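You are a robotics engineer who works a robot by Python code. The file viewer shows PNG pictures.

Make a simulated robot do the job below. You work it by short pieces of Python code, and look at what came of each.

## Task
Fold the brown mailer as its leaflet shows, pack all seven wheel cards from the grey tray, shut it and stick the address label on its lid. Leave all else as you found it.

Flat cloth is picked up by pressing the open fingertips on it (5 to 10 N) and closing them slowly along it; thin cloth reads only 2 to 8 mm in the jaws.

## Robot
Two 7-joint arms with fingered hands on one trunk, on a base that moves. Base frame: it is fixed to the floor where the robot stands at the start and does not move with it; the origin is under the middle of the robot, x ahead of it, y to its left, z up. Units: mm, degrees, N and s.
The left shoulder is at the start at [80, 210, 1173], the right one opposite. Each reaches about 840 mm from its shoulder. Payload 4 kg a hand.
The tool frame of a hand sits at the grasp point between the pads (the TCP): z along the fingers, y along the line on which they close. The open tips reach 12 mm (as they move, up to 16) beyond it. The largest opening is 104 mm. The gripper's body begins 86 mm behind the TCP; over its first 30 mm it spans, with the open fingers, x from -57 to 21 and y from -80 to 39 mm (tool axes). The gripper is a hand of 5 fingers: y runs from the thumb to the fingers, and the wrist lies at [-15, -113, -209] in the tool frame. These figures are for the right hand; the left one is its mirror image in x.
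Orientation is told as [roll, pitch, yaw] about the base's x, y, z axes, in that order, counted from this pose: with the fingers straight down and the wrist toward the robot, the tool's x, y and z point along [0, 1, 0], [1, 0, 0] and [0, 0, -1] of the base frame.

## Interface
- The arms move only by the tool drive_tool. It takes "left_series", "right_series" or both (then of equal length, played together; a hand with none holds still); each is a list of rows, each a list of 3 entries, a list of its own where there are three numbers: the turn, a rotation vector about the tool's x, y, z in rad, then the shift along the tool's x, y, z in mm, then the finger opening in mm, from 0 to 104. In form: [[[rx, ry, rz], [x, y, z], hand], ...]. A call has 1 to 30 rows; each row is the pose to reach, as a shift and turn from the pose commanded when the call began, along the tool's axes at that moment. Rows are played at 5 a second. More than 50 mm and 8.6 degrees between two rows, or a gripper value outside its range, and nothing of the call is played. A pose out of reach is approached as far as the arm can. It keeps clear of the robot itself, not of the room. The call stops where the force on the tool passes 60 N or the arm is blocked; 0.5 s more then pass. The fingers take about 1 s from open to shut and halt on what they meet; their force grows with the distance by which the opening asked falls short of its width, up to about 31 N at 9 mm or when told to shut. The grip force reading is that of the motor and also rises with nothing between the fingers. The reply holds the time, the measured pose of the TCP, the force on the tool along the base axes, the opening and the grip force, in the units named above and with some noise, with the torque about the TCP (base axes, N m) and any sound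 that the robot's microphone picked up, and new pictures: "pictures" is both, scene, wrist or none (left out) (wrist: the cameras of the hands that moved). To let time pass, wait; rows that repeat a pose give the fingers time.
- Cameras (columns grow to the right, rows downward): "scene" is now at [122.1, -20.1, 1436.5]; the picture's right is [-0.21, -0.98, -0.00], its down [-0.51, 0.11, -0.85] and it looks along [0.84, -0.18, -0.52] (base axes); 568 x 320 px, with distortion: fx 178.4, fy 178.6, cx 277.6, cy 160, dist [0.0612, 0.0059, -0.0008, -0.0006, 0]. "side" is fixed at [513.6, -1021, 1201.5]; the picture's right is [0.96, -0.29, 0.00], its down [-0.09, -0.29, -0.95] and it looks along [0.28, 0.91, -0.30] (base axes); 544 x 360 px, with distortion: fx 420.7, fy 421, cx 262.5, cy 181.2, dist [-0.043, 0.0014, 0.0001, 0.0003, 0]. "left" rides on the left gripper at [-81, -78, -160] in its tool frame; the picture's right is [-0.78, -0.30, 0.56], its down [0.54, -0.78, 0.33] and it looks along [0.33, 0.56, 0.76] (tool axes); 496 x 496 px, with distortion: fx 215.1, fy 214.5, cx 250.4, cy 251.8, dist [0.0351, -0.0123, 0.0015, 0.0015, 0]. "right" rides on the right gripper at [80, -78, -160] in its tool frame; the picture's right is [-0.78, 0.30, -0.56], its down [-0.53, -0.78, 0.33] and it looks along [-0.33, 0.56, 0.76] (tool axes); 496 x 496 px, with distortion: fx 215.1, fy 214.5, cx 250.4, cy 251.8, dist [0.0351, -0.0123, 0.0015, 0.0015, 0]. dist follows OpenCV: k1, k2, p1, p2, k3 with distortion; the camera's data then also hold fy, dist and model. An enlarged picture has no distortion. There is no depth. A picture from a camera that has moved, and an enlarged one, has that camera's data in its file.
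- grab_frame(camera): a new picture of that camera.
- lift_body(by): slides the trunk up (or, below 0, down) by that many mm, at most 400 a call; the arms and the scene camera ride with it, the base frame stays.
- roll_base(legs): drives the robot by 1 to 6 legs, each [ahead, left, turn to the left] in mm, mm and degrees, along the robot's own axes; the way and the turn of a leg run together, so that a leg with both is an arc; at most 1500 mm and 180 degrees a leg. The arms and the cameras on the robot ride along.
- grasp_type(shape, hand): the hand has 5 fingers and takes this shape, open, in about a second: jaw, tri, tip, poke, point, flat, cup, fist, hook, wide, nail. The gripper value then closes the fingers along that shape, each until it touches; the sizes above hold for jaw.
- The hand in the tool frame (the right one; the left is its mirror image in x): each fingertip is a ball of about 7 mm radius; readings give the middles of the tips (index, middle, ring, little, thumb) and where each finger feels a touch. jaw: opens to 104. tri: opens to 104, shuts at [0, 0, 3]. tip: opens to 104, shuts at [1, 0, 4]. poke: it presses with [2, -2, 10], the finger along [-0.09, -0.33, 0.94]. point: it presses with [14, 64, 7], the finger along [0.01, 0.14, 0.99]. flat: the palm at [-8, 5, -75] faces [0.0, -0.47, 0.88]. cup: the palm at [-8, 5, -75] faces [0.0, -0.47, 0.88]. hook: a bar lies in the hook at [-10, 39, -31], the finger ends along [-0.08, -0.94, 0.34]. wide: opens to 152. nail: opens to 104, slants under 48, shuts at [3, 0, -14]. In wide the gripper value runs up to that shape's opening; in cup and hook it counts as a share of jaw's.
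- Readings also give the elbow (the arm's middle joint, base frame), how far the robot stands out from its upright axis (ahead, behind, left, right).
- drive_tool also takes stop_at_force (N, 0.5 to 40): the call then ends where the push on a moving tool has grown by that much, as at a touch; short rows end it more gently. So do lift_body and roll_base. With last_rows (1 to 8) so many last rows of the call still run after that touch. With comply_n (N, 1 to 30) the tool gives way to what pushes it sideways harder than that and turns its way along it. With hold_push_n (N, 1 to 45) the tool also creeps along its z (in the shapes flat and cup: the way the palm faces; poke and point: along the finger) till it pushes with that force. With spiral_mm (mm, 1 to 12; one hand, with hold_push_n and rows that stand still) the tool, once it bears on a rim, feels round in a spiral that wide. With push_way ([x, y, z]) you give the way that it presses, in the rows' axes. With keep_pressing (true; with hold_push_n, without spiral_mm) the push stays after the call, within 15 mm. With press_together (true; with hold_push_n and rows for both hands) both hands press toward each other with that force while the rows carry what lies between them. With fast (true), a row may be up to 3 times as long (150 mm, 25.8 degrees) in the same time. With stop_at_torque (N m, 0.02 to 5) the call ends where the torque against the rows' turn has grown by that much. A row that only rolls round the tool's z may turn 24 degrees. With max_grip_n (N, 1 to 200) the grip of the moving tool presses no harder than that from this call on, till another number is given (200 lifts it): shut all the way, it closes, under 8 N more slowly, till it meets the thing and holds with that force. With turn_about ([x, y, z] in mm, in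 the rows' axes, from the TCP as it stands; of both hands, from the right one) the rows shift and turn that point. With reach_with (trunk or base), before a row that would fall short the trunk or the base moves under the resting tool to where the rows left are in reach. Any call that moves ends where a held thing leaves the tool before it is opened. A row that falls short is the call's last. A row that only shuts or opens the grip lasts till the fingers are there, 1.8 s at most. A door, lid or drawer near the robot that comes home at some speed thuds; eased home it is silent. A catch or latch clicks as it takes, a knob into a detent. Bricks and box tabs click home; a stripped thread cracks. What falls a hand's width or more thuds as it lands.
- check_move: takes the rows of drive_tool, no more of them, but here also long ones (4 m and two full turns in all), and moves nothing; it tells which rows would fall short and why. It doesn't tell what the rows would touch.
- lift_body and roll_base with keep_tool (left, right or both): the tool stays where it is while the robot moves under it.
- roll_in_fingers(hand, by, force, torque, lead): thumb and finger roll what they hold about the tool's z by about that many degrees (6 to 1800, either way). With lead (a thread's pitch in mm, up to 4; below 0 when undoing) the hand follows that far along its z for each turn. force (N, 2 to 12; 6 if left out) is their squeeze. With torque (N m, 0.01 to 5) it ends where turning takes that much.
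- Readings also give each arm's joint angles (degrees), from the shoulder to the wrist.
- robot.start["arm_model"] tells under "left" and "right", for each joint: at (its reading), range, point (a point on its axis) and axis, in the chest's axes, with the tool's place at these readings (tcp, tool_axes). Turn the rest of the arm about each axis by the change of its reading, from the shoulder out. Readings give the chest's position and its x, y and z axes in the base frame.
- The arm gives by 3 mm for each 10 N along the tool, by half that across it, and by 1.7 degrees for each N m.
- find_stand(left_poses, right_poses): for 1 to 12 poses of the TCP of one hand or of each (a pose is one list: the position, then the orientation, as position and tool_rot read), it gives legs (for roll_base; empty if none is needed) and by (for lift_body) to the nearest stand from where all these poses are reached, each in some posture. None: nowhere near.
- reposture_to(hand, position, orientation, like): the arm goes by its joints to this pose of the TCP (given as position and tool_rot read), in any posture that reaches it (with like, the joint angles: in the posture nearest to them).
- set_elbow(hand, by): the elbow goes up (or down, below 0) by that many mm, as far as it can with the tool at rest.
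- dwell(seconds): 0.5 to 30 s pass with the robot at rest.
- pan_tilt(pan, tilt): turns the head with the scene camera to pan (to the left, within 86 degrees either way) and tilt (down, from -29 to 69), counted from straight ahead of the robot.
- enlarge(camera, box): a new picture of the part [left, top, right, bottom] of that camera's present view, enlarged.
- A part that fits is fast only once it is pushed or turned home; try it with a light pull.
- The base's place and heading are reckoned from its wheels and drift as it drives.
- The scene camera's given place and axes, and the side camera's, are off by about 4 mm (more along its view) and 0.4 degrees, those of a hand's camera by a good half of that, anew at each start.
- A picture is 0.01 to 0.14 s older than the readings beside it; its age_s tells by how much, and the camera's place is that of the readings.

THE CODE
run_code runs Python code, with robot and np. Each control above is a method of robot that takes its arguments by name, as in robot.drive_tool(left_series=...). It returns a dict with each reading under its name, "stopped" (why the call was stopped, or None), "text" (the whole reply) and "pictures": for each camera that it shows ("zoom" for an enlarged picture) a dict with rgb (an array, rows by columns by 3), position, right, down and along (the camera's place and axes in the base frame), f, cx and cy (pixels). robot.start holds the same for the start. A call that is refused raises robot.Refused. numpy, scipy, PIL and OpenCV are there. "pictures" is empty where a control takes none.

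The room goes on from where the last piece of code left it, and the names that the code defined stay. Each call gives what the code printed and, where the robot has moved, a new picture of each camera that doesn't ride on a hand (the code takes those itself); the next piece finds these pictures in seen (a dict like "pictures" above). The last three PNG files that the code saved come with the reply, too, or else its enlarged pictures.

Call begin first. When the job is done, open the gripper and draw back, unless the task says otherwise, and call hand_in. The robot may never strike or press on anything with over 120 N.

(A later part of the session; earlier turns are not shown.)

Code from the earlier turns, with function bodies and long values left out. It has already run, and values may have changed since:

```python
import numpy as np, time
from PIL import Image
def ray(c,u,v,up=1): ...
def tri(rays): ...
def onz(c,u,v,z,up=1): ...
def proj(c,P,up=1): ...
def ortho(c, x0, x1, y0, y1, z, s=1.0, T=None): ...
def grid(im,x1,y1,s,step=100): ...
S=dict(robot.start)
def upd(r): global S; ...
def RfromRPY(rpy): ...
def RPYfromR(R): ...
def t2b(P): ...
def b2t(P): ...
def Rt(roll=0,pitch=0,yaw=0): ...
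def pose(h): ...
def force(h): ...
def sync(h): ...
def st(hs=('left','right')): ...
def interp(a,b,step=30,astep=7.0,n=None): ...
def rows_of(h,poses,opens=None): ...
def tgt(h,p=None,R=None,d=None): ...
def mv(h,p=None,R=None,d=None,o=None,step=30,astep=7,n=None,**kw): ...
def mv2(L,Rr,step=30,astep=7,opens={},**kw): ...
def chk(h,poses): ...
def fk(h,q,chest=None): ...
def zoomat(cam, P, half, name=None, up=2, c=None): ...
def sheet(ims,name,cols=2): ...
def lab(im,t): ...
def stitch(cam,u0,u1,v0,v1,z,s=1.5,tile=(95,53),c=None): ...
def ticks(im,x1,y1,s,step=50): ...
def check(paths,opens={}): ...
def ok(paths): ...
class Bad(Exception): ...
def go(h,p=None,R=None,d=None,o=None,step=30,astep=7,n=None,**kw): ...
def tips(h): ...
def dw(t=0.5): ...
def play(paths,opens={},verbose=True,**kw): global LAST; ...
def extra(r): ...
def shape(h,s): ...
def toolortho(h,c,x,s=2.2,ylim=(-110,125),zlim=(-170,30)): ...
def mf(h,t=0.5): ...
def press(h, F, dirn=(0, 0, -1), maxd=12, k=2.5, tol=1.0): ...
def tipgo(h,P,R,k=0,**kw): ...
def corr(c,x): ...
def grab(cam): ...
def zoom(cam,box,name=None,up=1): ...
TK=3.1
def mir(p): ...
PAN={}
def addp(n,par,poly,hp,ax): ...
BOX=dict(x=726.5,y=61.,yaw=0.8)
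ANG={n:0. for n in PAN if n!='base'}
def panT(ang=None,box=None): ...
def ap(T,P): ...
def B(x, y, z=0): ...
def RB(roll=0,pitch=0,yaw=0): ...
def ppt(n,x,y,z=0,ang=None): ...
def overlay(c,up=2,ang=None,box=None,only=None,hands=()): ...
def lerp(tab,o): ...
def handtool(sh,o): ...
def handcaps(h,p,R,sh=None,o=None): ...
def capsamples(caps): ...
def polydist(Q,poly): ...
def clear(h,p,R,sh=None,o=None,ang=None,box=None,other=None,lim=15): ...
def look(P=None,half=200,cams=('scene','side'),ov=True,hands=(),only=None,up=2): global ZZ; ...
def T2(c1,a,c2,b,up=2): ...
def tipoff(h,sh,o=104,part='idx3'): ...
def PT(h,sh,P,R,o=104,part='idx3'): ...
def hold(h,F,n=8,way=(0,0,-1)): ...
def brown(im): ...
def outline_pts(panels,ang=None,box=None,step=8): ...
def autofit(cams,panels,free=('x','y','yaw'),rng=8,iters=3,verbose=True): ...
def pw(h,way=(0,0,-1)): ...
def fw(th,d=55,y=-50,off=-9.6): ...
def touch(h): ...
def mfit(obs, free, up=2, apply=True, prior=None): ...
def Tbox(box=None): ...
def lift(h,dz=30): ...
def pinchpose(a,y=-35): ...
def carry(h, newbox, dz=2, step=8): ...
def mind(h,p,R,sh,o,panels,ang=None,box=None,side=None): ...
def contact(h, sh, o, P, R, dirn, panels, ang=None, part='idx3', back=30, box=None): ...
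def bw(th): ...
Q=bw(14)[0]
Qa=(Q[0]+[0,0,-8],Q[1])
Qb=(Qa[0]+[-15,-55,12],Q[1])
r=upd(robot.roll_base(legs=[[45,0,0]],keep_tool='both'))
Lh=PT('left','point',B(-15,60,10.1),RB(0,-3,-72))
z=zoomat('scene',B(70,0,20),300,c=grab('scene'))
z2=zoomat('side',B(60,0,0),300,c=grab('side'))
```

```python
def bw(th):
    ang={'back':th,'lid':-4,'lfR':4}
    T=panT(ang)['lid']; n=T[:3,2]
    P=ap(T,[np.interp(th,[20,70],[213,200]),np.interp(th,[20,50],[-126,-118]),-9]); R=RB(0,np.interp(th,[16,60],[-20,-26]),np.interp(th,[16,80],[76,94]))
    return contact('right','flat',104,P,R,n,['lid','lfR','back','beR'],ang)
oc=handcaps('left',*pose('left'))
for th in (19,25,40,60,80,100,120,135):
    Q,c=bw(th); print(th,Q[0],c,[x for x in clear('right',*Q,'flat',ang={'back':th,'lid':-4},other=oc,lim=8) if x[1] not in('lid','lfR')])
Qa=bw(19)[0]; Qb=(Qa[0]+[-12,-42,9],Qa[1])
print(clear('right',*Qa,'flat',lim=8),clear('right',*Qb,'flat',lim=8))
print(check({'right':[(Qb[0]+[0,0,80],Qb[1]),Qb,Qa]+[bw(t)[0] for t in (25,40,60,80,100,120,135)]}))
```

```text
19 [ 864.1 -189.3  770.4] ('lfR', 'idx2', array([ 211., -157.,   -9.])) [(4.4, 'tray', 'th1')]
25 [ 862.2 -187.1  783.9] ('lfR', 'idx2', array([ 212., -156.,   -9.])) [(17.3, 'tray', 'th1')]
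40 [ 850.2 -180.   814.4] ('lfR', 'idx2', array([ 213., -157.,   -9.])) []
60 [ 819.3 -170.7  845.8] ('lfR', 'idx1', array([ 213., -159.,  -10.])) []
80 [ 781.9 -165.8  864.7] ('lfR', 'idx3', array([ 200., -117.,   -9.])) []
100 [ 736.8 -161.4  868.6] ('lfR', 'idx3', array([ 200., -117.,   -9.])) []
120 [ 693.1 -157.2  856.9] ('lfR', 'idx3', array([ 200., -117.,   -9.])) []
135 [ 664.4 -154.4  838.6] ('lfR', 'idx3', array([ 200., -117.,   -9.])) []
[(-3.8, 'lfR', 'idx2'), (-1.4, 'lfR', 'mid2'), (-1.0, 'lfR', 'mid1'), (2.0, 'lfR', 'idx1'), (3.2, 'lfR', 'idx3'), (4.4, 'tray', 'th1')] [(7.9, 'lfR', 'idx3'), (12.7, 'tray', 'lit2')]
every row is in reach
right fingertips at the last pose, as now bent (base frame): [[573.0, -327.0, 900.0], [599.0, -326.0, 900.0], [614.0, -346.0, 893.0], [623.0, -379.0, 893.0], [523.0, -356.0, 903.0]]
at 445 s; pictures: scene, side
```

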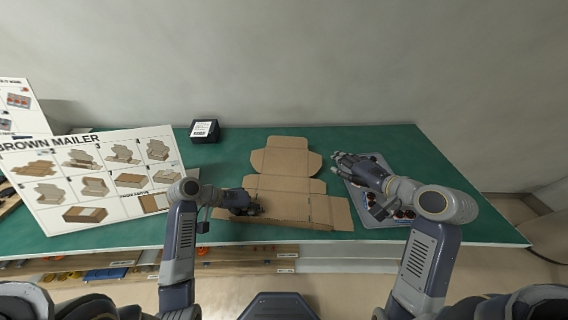

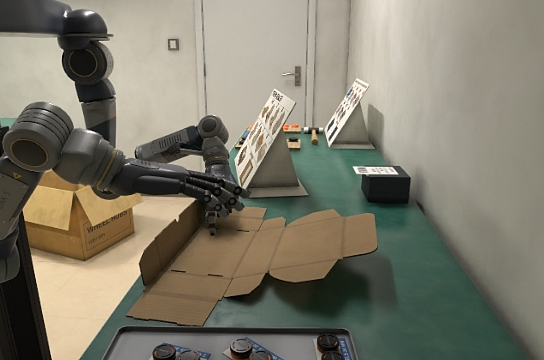

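```python
Qa=bw(20.5)[0]; Qb=(Qa[0]+[-12,-42,8],Qa[1])
go('right',Qb[0]+[0,0,90],Qb[1])
go('right',Qb[0]+[0,0,30],step=15)
go('right',Qb[0],step=5,stop_at_force=2)
st(['right']); print(tips('right'),touch('right'))
look(tips('right')[0]+[0,-20,0],130,cams=('side','scene'),hands=('right',))
```

```text
R p [ 852.  -231.4  782.5] rpy [  0.2 -20.8  71.5] F [ 0.2  0.5 -0.5] w 95.8 gf 0.1 flat q [  32   58  -25   18   80  -86 -106] elb [ 536. -298.  999.]
[[ 867.6 -150.9  840.7]
 [ 891.7 -146.9  838.2]
 [ 910.3 -163.3  839.7]
 [ 923.8 -194.5  842.5]
 [ 825.1 -183.5  846.7]] []
at 450 s; pictures: scene, side, a.png, b.png
```

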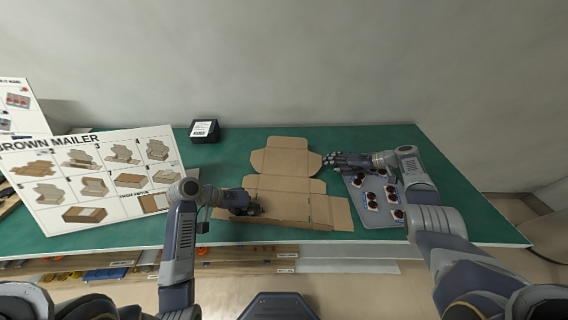

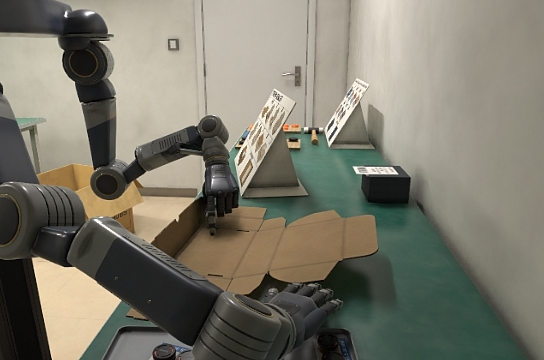

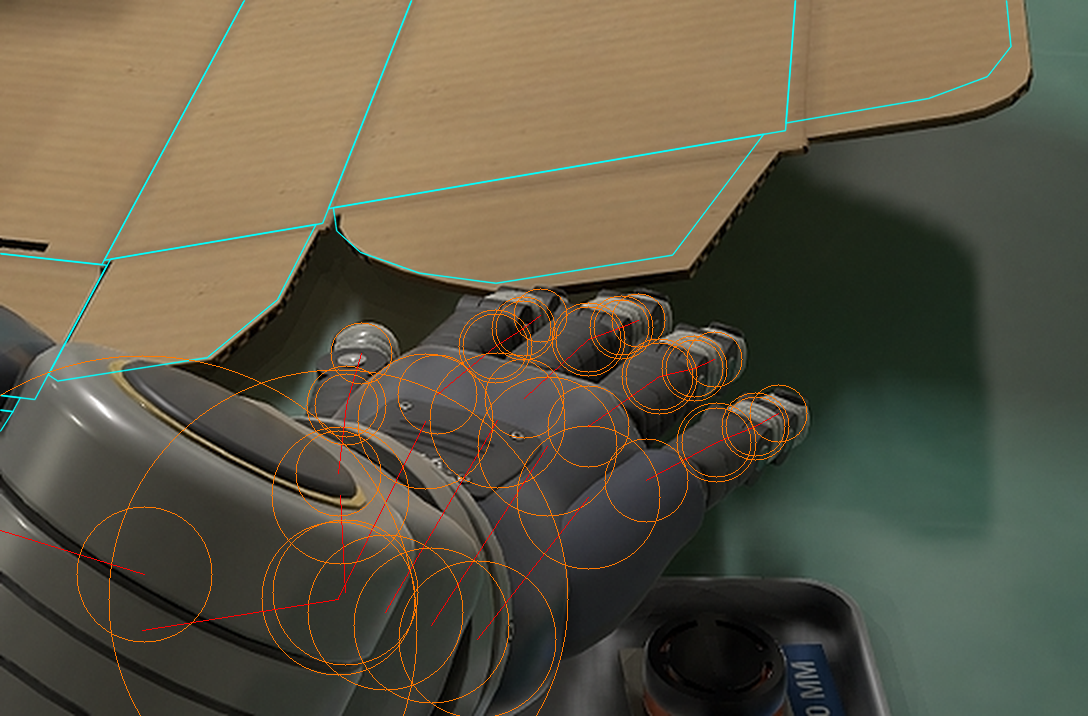

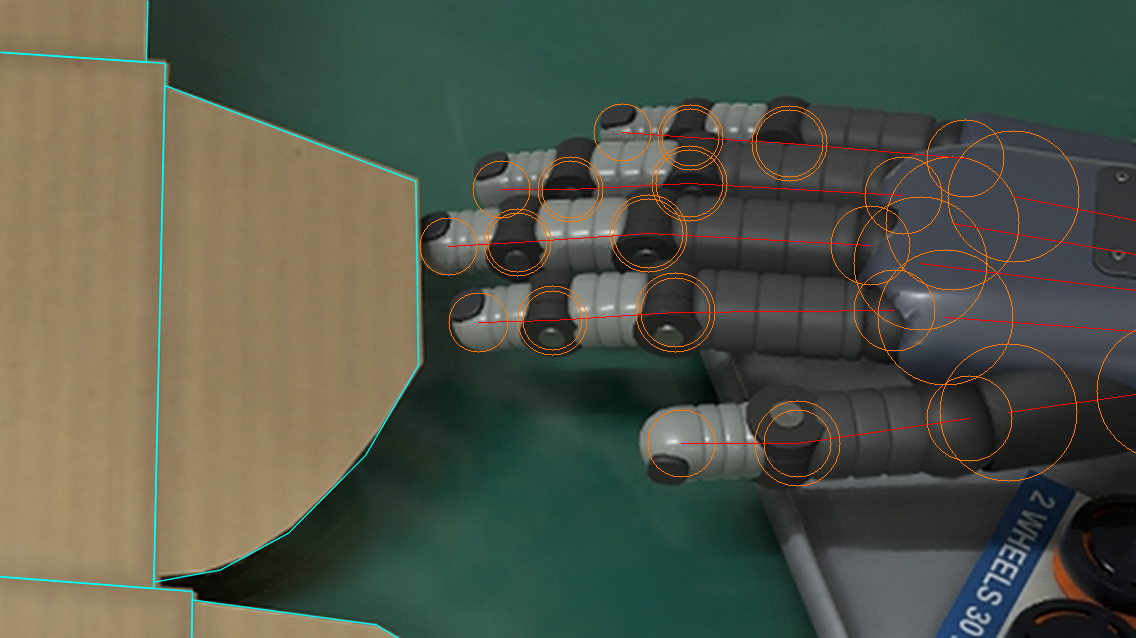

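```python
T0=tips('right')[0]
Q1=PT('right','flat',[T0[0]+2,T0[1],824],RB(0,-13,77))
Q2=PT('right','flat',[T0[0]+8,T0[1]+26,824],RB(0,-13,77))
print(clear('right',*Q1,lim=10),clear('right',*Q2,lim=10))
go('right',*Q1,step=4,astep=2,stop_at_force=2)
go('right',*Q2,step=4,stop_at_force=2)
print(tips('right')[:3],touch('right'),force('right'))
z=zoomat('scene',tips('right')[0],130,c=grab('scene')); Image.fromarray(overlay(z)).save('a.png')
```

```text
[(6.7, 'tray', 'lit2')] [(2.5, 'lfR', 'idx2'), (3.5, 'lfR', 'idx3'), (6.2, 'lfR', 'mid2'), (16.0, 'tray', 'th1')]
[[ 875.7 -125.   824.9]
 [ 901.1 -122.3  823.1]
 [ 919.8 -138.3  826.1]] ['idx'] [ 0.2 -0.2 -0.1]
at 453 s; pictures: scene, side, a.png
```

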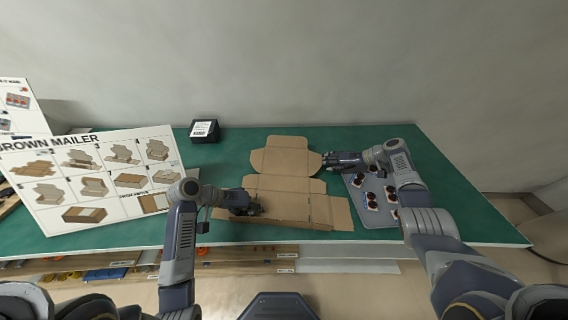

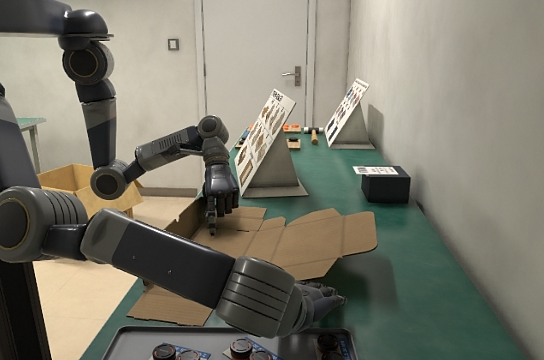

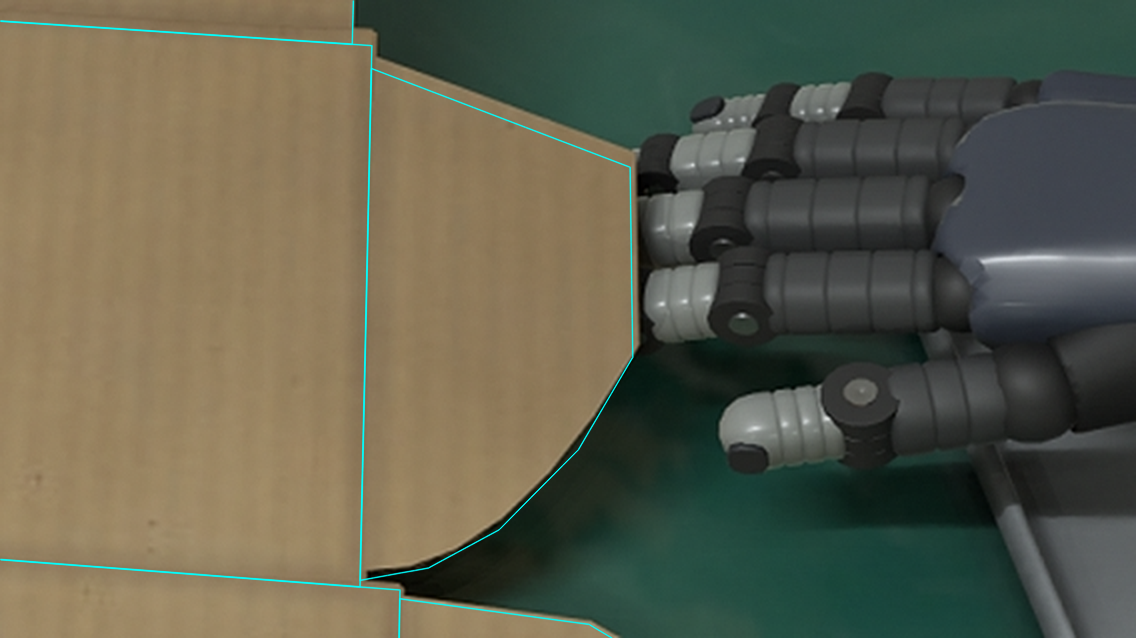

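```python
for th in (28,36,45,55,65,75,85,95,104):
    Q=bw(th)[0]; go('right',*Q,step=6,astep=3)
    print(th,force('right'),touch('right'),force('left'))
    if np.linalg.norm(force('right'))>7: break
    if th==55:
        z=zoomat('scene',B(60,0,90),280,c=grab('scene')); Image.fromarray(overlay(z,ang={'back':th})).save('c.png')
ANG['back']=th
look(B(40,0,100),280)
```

```text
28 [ 0.3 -0.7 -0.2] ['idx'] [-2.   1.  16.6]
36 [-0.  -0.4 -0.2] ['idx'] [-1.3 -0.1 16. ]
45 [ 0.2 -0.3 -0.7] ['idx'] [-2.  -0.7 17. ]
55 [ 0.7 -0.9 -1.6] ['idx'] [-0.8  0.3 15.2]
65 [1.9 0.7 0.1] ['idx'] [-1.9  0.2 16.3]
75 [ 1.9 -0.4 -0.6] ['idx'] [-3.2  1.  17.4]
85 [ 1.  -0.2  1.1] ['idx'] [-1.4  0.2 15.8]
95 [ 1.1 -0.5  0.6] ['idx'] [-2.3  0.2 16.3]
104 [ 1.7 -0.2  0.3] ['idx'] [-0.8 -0.2 15.5]
at 467 s; pictures: scene, side, c.png, a.png, b.png
```

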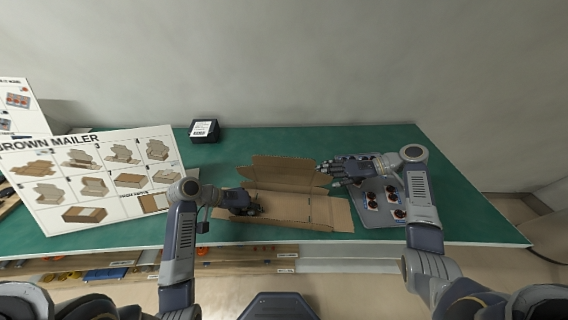

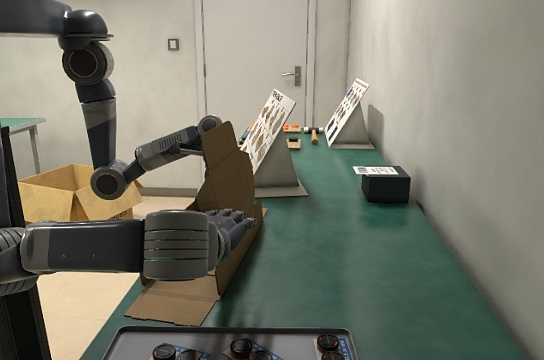

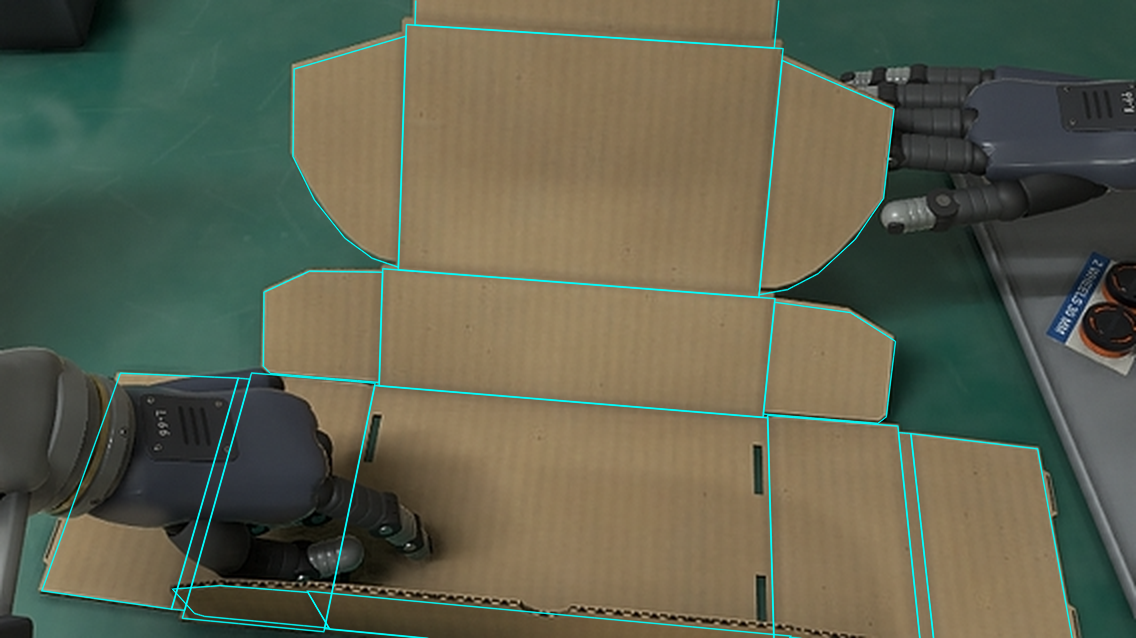

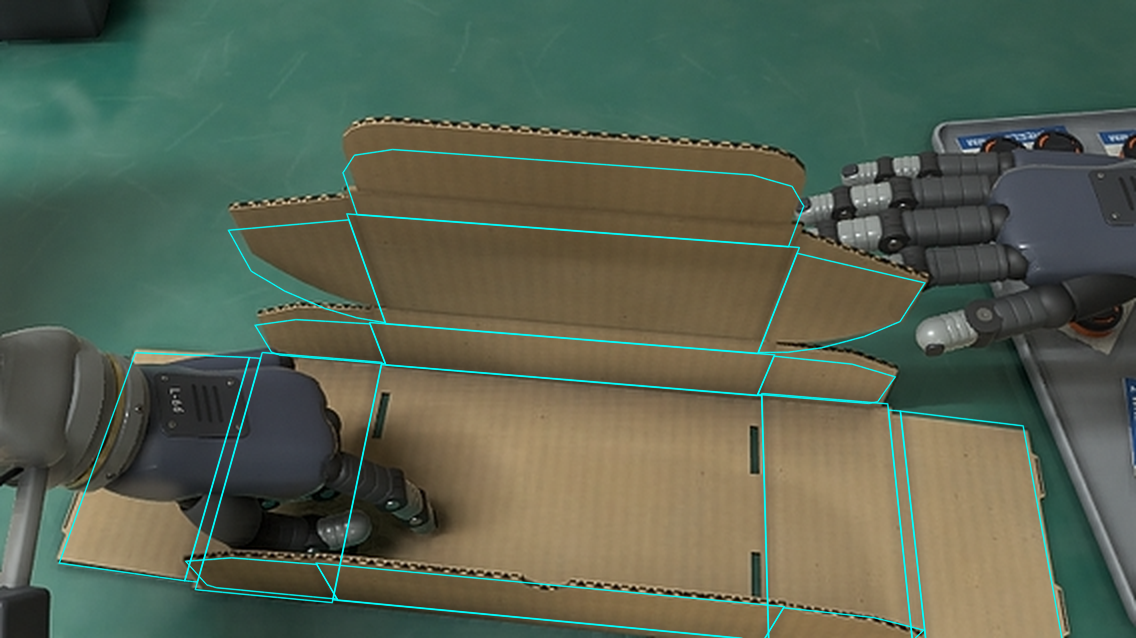

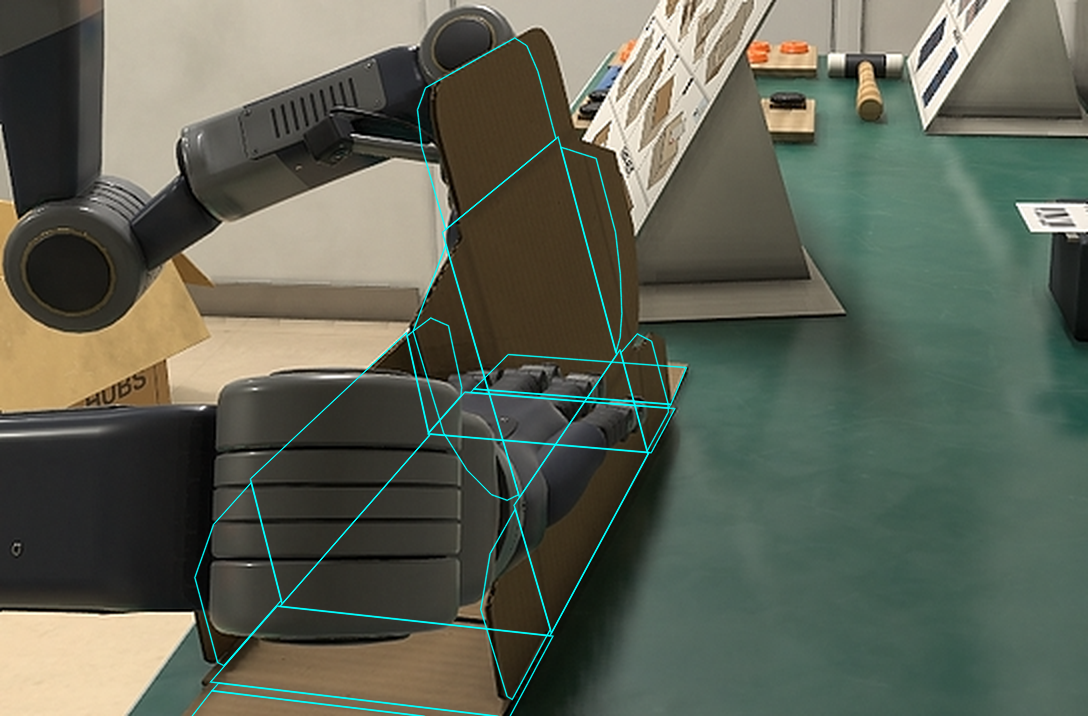

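```python
for th in (90,75,62):
    go('right',*bw(th)[0],step=8,astep=3)
print(force('right'),touch('right'))
z=zoomat('scene',B(40,0,90),280,c=grab('scene')); Image.fromarray(overlay(z,ang={'back':68})).save('c.png')
lift('left',25)
Lh=PT('left','point',B(-30,140,10.1),RB(0,-4,-90))
print([c for c in clear('left',Lh[0]+[0,0,-4],Lh[1],'point',ang={'back':135,'lid':8,'front':82}) if c[1] not in('base','table')])
print(clear('left',Lh[0]+[0,0,20],Lh[1],'point',ang={'back':68}))
print(check({'left':[Lh]}))
```

```text
[-1.5 -0.4  0.5] []
[(-4.0, 'soL', 'idx3'), (9.6, 'soL', 'idx2'), (12.1, 'lfL', 'idx1'), (14.5, 'beL', 'ring1'), (15.0, 'beL', 'lit1'), (29.3, 'leaflet', 'wrist')]
[]
every row is in reach
left fingertips at the last pose, as now bent (base frame): [[684.0, -91.0, 810.0], [740.0, -39.0, 862.0], [755.0, -43.0, 867.0], [765.0, -48.0, 872.0], [696.0, -61.0, 835.0]]
at 472 s; pictures: scene, side, c.png
```

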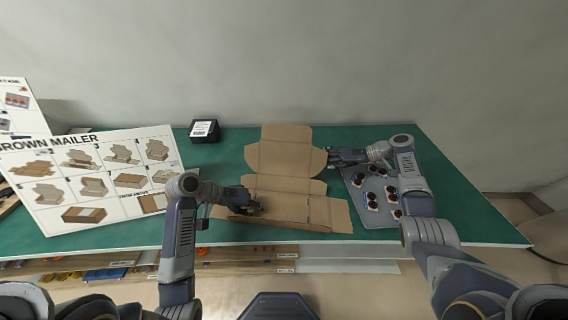

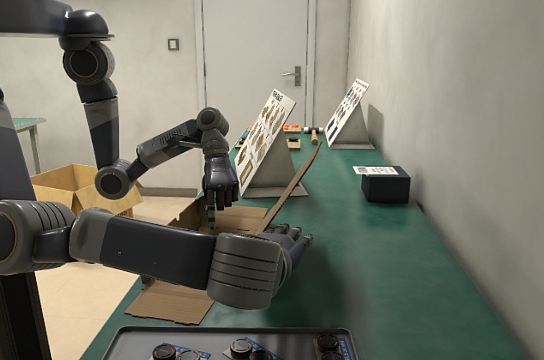

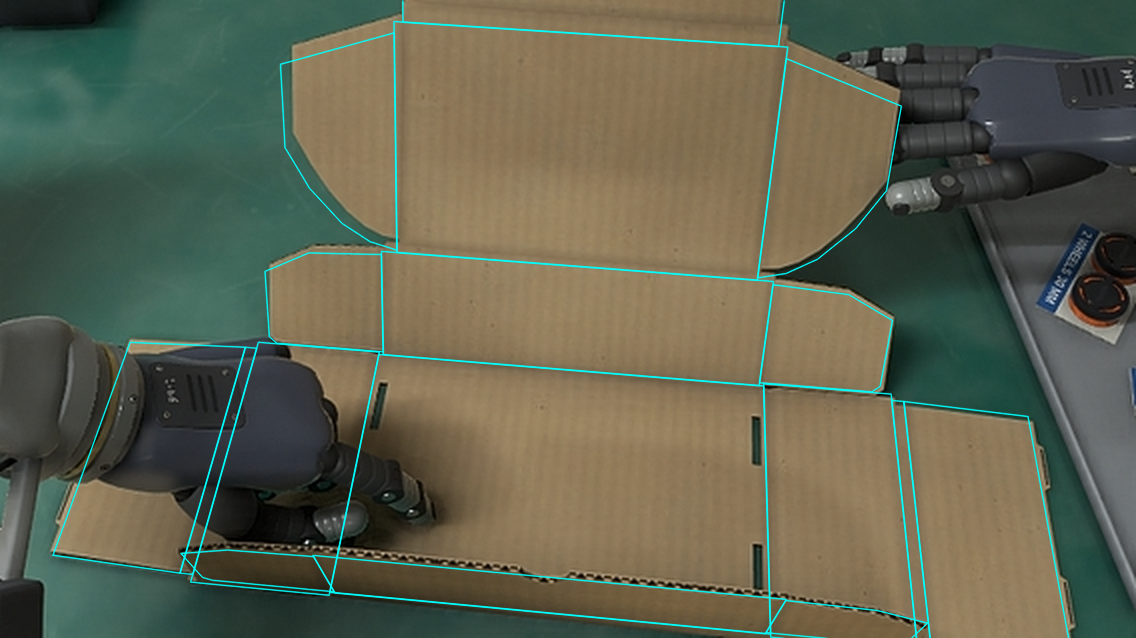

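```python
Lh=PT('left','point',B(-26,140,10.1),RB(0,-3,-80))
print([c for c in clear('left',Lh[0]+[0,0,-4],Lh[1],'point',ang={'back':135,'lid':8,'front':82}) if c[1] not in('base','table')])
go('left',Lh[0]+[0,0,18],Lh[1],step=15)
go('left',Lh[0]+[0,0,-5],step=2,stop_at_force=2)
hold('left',20)
for th in (75,90,104,114,122,130,136):
    Q=bw(th)[0]; go('right',*Q,step=8,astep=3)
    print(th,force('right'),touch('right'),force('left'))
    if np.linalg.norm(force('right'))>7: break
ANG['back']=th-7; ANG['lid']=6
look(B(20,0,80),280)
```

```text
[(-4.0, 'soL', 'idx3'), (9.7, 'soL', 'idx2'), (11.2, 'lfL', 'idx1')]
     stopped in row 12 (left hand) : the force on the tool changed by as much as was asked; the commanded p
  hold left [-0.4  3.7 20.4] [670.5 177.3 807.3]
75 [ 0.2 -0.8  0.1] ['idx'] [-0.9  2.6 20.2]
90 [0.9 0.3 0.4] ['idx'] [-1.2  0.8 19.5]
104 [ 1.6 -0.1  0.1] ['idx'] [-1.4  1.2 19.8]
114 [ 0.6 -0.7 -0.4] ['idx'] [-0.6  0.9 20.9]
122 [1.8 0.1 0. ] ['idx'] [-1.4  0.5 20.7]
130 [ 1.  -0.   0.3] ['idx'] [ 0.7 -0.1 20.1]
136 [ 1.5 -0.3  1.7] ['idx'] [-0.2 -0.3 19.9]
at 488 s; pictures: scene, side, a.png, b.png
```

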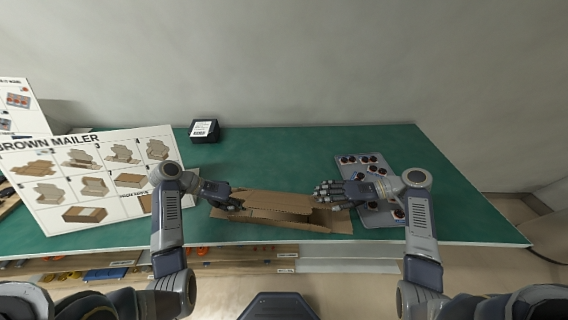

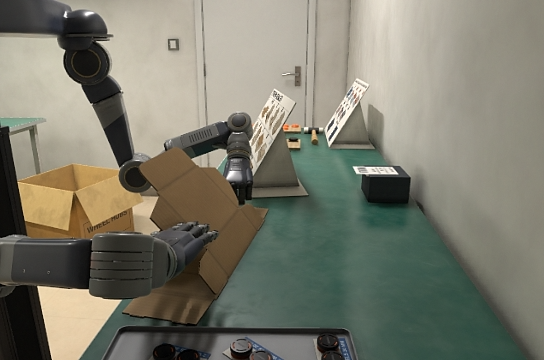

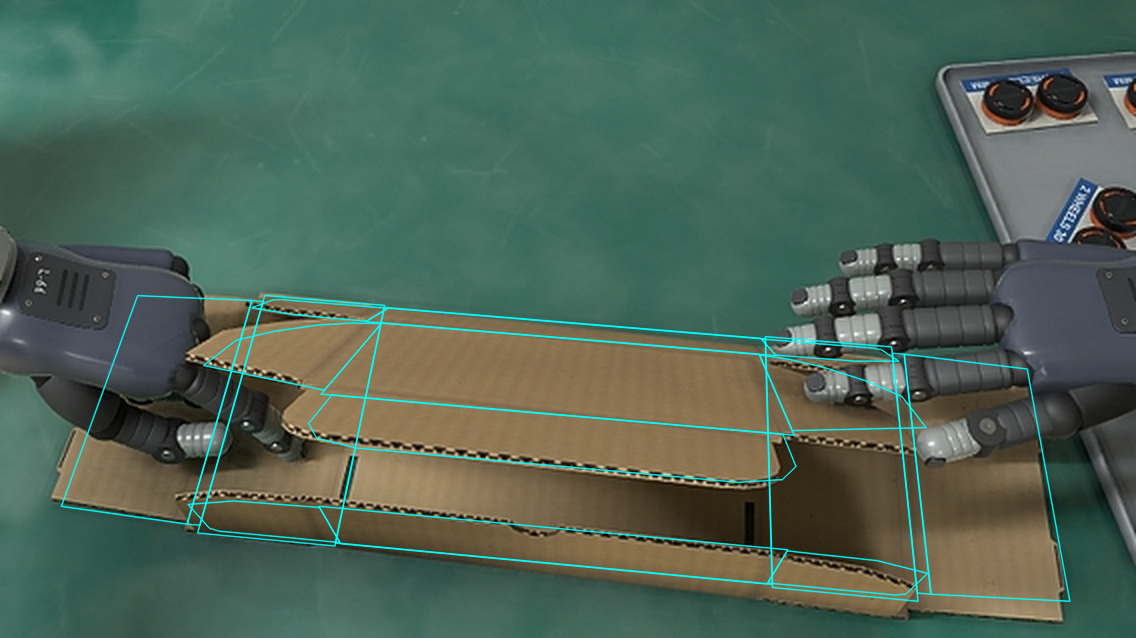

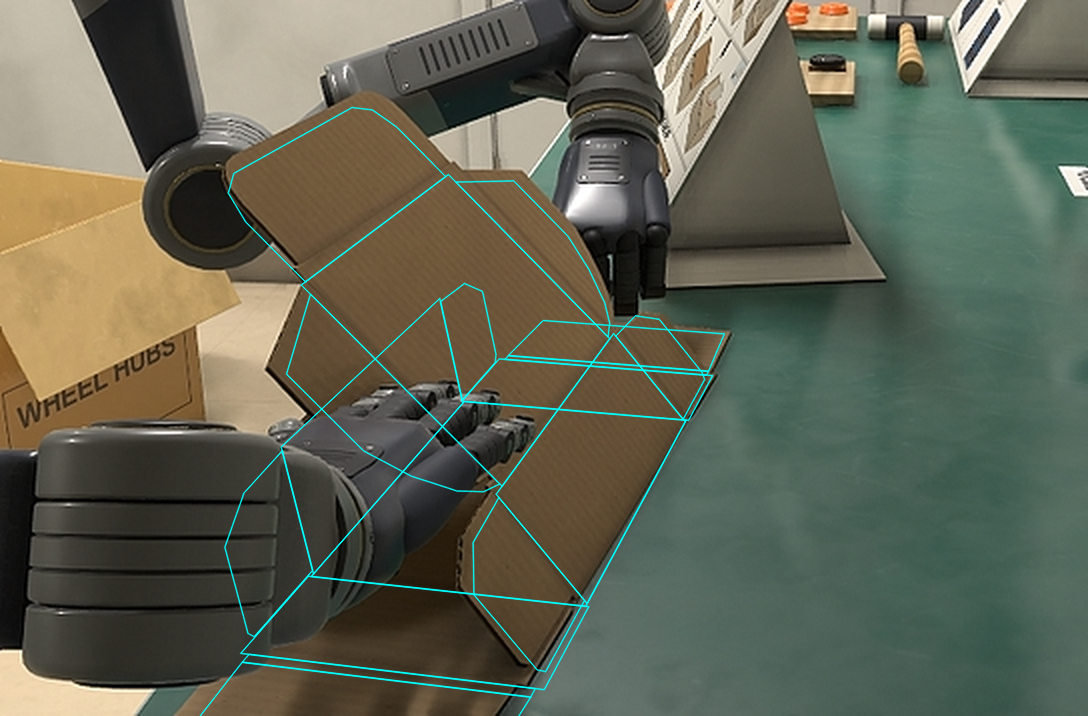

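```python
BOX.update(x=677,y=42,yaw=-7)
for th in (140,144):
    Q=bw(th)[0]; go('right',*Q,step=8,astep=3)
    print(th,force('right'),touch('right'),force('left'))
for th in (130,115,100,85,72):
    go('right',*bw(th)[0],step=12,astep=3)
go('right',d=[0,-50,0])
go('right',[760,-260,960],Rt(0,-22,50))
ANG['back']=88; ANG['lid']=3
look(B(20,0,80),280)
```

```text
140 [ 2.   0.1 -0.3] ['idx'] [-1.4 -0.4 21.3]
144 [ 0.2 -0.1  1.5] ['idx'] [-0.8  0.3 20.6]
at 498 s; pictures: scene, side, a.png, b.png
```

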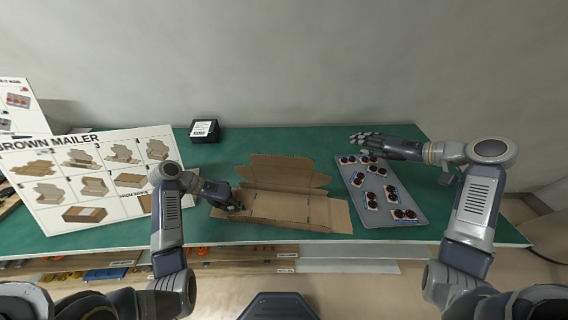

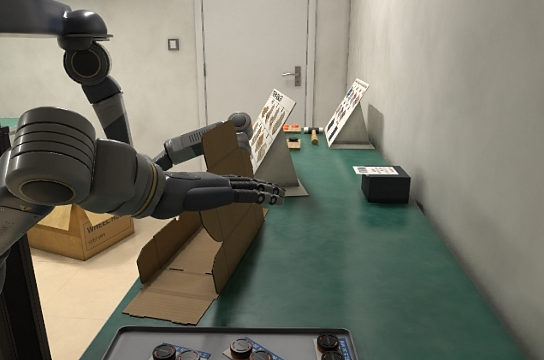

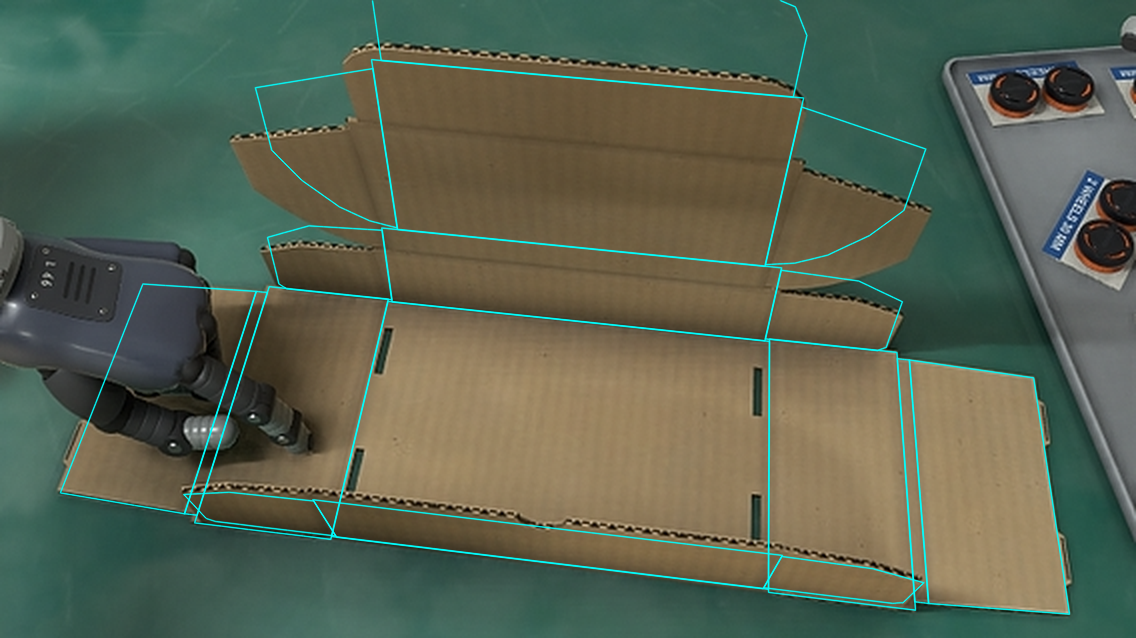

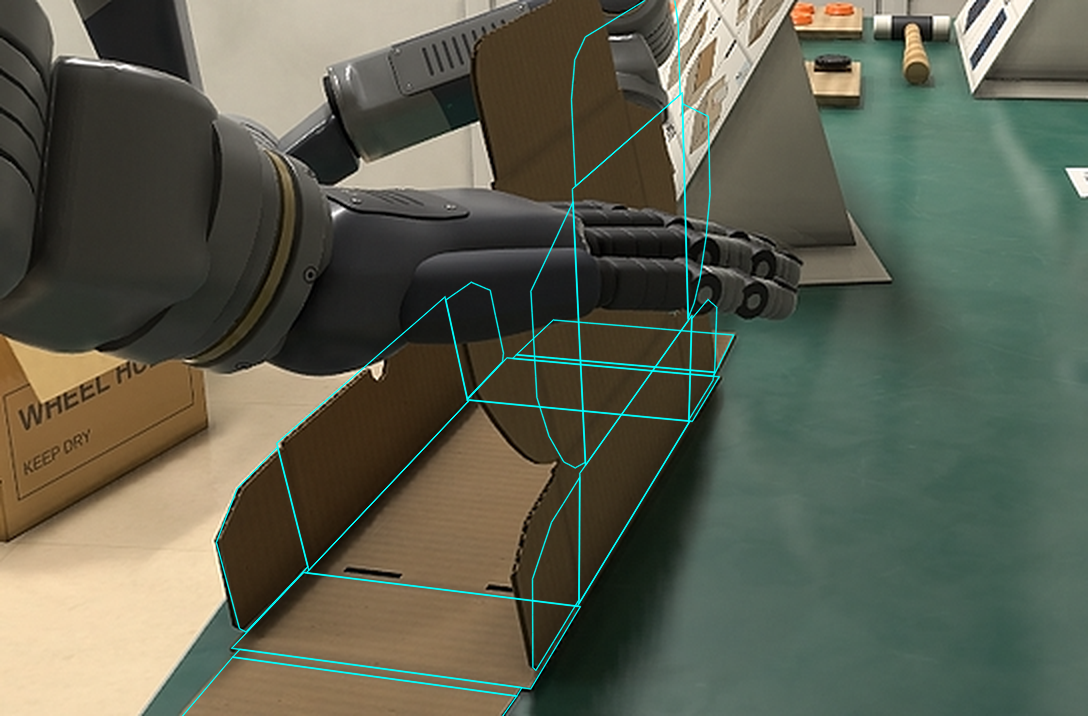

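```python
go('right',[640,-300,960],Rt(0,-22,20))
za=zoomat('side',B(20,0,110),260,c=grab('side'))
dw(20)
zb=zoomat('side',B(20,0,110),260,c=grab('side'))
ANG['back']=98; ANG['lid']=6
Image.fromarray(overlay(za)).save('a.png');Image.fromarray(overlay(zb)).save('b.png')
```

```text
at 519 s; pictures: scene, side, a.png, b.png
```

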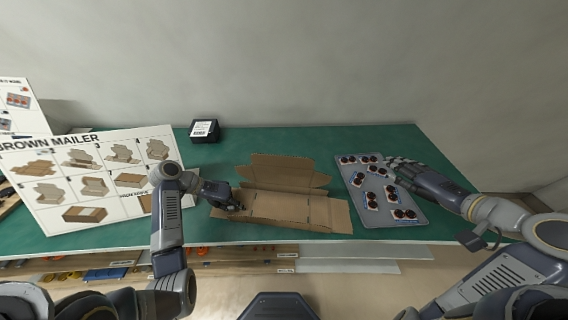

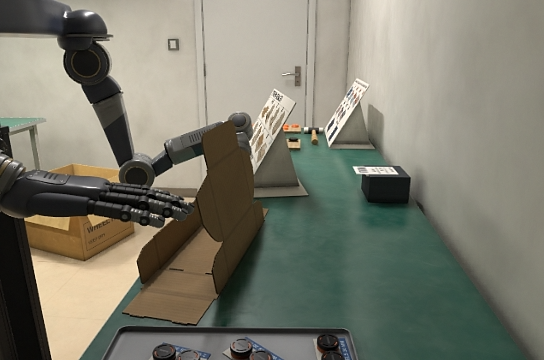

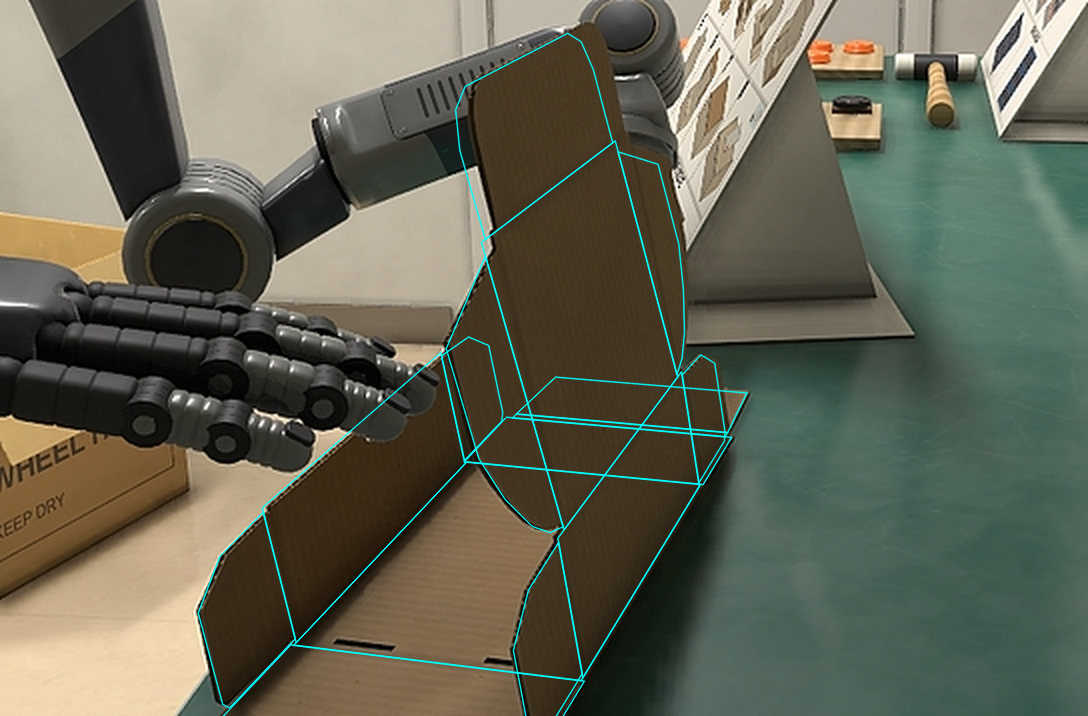

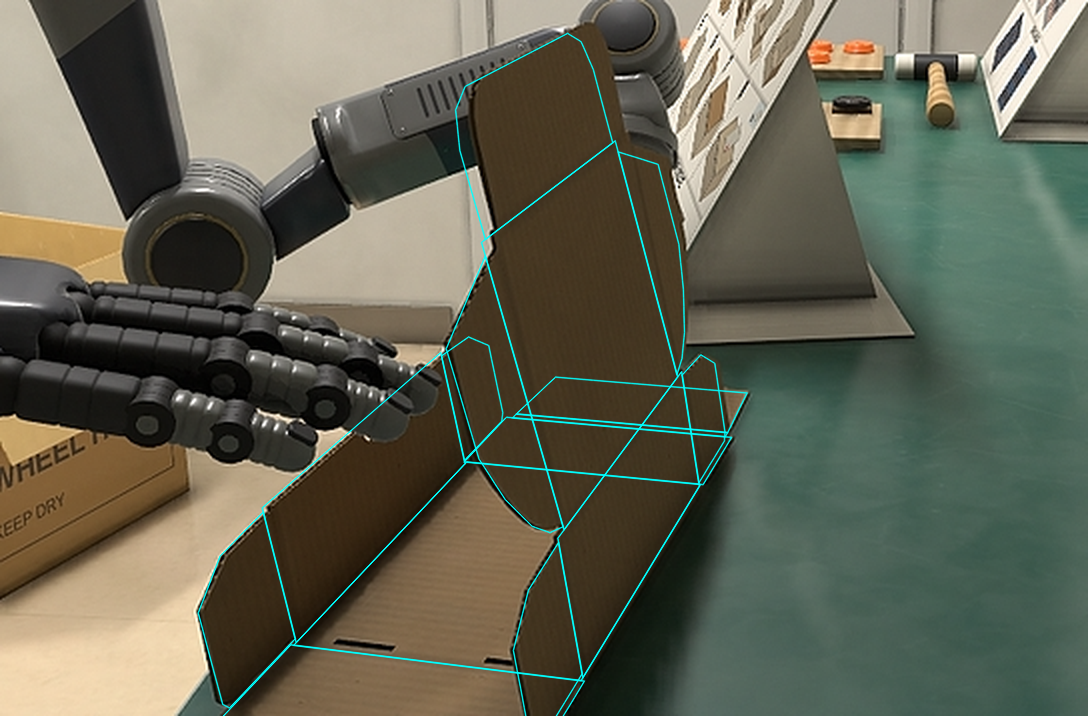

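```python
ANG['lid']=4; ANG['lfR']=5
def lidback(th):
    ang={'back':th,'lid':0}
    T=panT(ang)['lid']; n=T[:3,2]
    return contact('right','flat',104,ap(T,[255,-45,9]),RB(0,-35,35),-n,['lid','lfR','back','beR','tuck'],ang,part='mid3')
oc=handcaps('left',*pose('left'))
for th in (112,95,75,60):
    Q,c=lidback(th); print(th,Q[0],c,clear('right',*Q,'flat',ang={'back':th,'lid':0},other=oc,lim=8))
go('right',lidback(116)[0][0]+[0,-60,0],lidback(116)[0][1])
go('right',*lidback(112)[0])
for th in (100,92,84,76,70):
    go('right',*lidback(th)[0],step=8); print(th,mf('right'),touch('right'))
z=zoomat('side',B(20,0,110),260,c=grab('side')); Image.fromarray(overlay(z,ang={'back':72,'lid':-3})).save('a.png')
go('right',*lidback(112)[0],step=10)
z=zoomat('side',B(20,0,110),260,c=grab('side')); Image.fromarray(overlay(z,ang={'back':88,'lid':3})).save('b.png')
```

```text
112 [587.3 -27.6 893.4] ('lid', 'ring3', array([251., -69.,   9.])) [(0.0, 'lid', 'ring3'), (4.4, 'lid', 'mid3'), (7.0, 'lfR', 'lit3')]
95 [638.4 -33.9 909.9] ('lid', 'ring3', array([252., -69.,   9.])) [(-0.0, 'lid', 'ring3'), (5.4, 'lid', 'mid3'), (7.4, 'lfR', 'lit3')]
75 [702.1 -41.7 909.2] ('lid', 'ring3', array([254., -69.,   9.])) [(0.0, 'lid', 'ring3'), (6.0, 'lid', 'mid3'), (6.9, 'lfR', 'lit3')]
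60 [748.1 -47.3 894.2] ('lid', 'ring3', array([256., -69.,   9.])) [(0.0, 'lid', 'ring3'), (6.0, 'lfR', 'lit3'), (6.0, 'lid', 'mid3'), (7.3, 'lid', 'lit3'), (7.9, 'tuck', 'ring3')]
100 [-0.2  0.1  0.2] []
92 [ 0.2 -0.1 -0.1] []
84 [0.1 0.1 0. ] []
76 [0.  0.4 0.1] []
70 [-0.5  0.2 -0.2] []
at 536 s; pictures: scene, side, a.png, b.png
```

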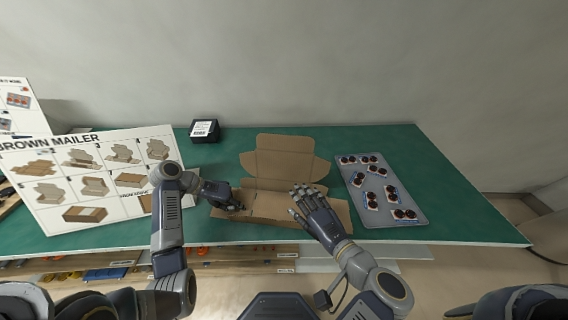

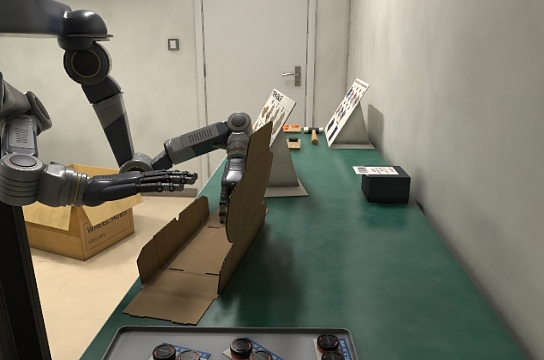

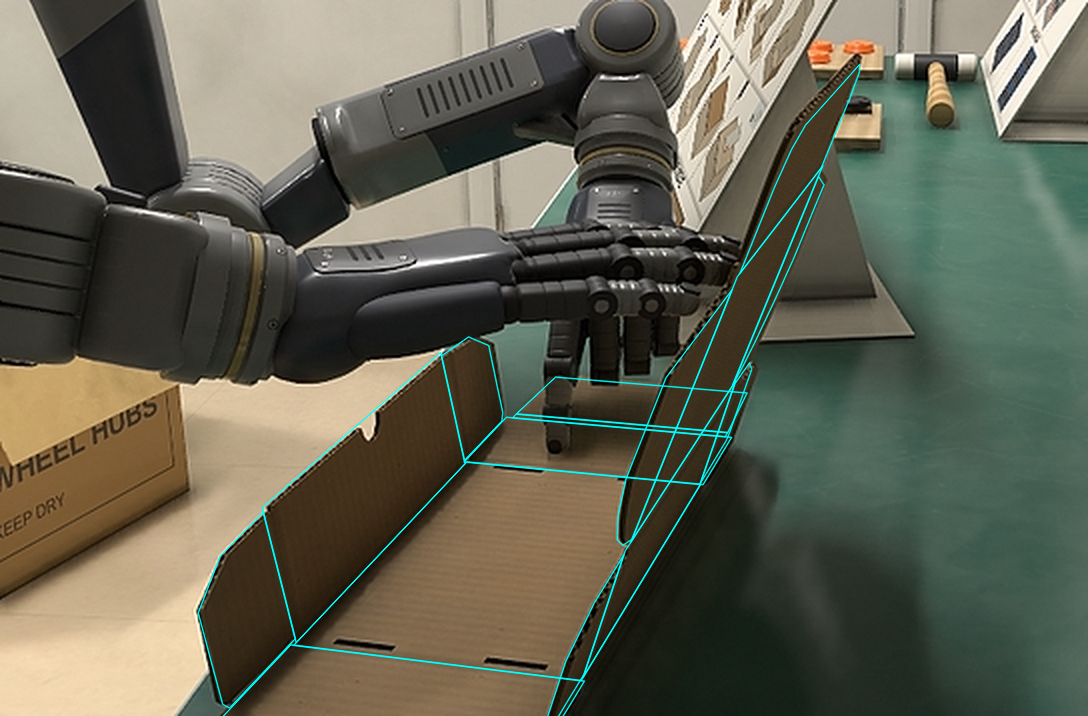

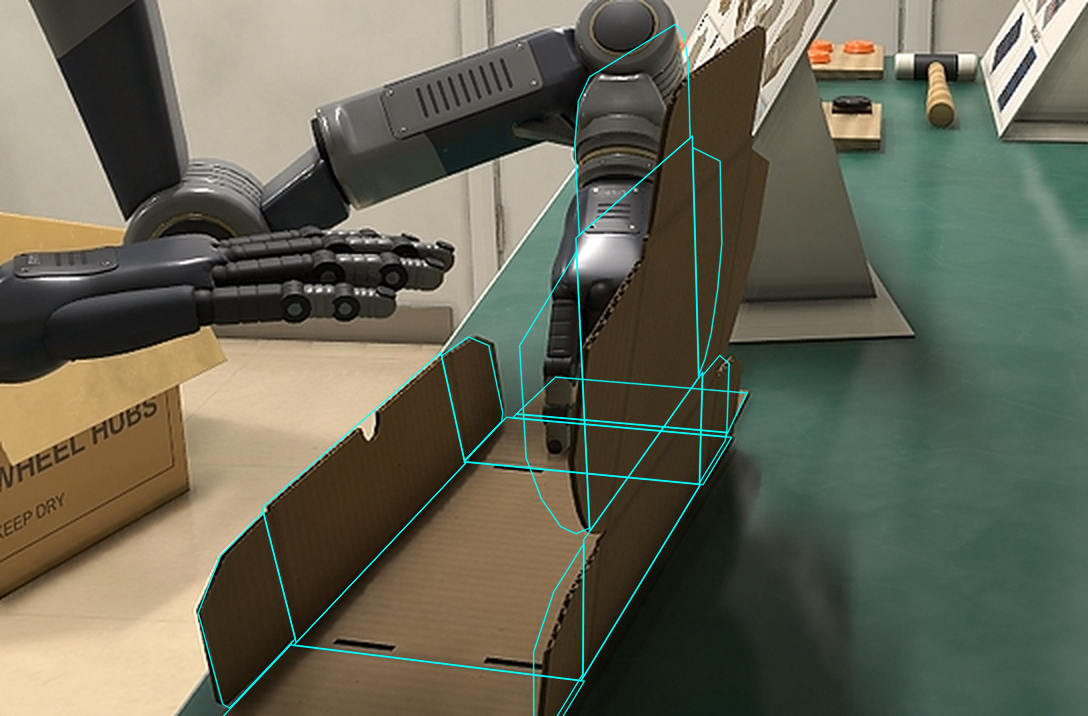

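```python
ANG['back']=81; ANG['lid']=-1
def fpush(th):
    ang={'front':th}
    T=panT(ang)['front']; n=T[:3,2]
    return contact('right','flat',104,ap(T,[-69-54,-35,-9]),RB(0,-12,15),n,['front','feR'],ang,part='mid3')
for th in (70,90,125):
    Q,c=fpush(th); print(th,Q[0],c,clear('right',*Q,'flat',ang={'front':th},other=oc,lim=8))
Q=fpush(68)[0]
print(check({'right':[(Q[0]+[0,0,70],Q[1]),Q,fpush(125)[0]]}))
```

```text
70 [478.1  15.3 809.2] ('front', 'mid3', array([-123.,  -35.,   -9.])) [(-0.0, 'front', 'mid3'), (2.3, 'front', 'ring3')]
90 [495.9  13.1 815.4] ('front', 'mid3', array([-123.,  -35.,   -9.])) [(0.0, 'front', 'mid3'), (2.9, 'front', 'ring3')]
125 [528.2   9.1 810.5] ('front', 'mid3', array([-123.,  -35.,   -9.])) [(0.0, 'front', 'mid3'), (3.2, 'front', 'ring3')]
right hand would fall short: row 1, 2, 3 (row 1: the arm would meet the robot's body; short by 117.0 mm and 30.0 degrees; another posture of the arm reaches the last pose; with reach_with the robot looks for a place from which the rows are in reach)
right fingertips at the last pose, as now bent (base frame): [[580.0, -208.0, 855.0], [584.0, -233.0, 852.0], [570.0, -252.0, 855.0], [541.0, -267.0, 862.0], [546.0, -169.0, 869.0]]
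at 536 s; pictures: scene, side
```

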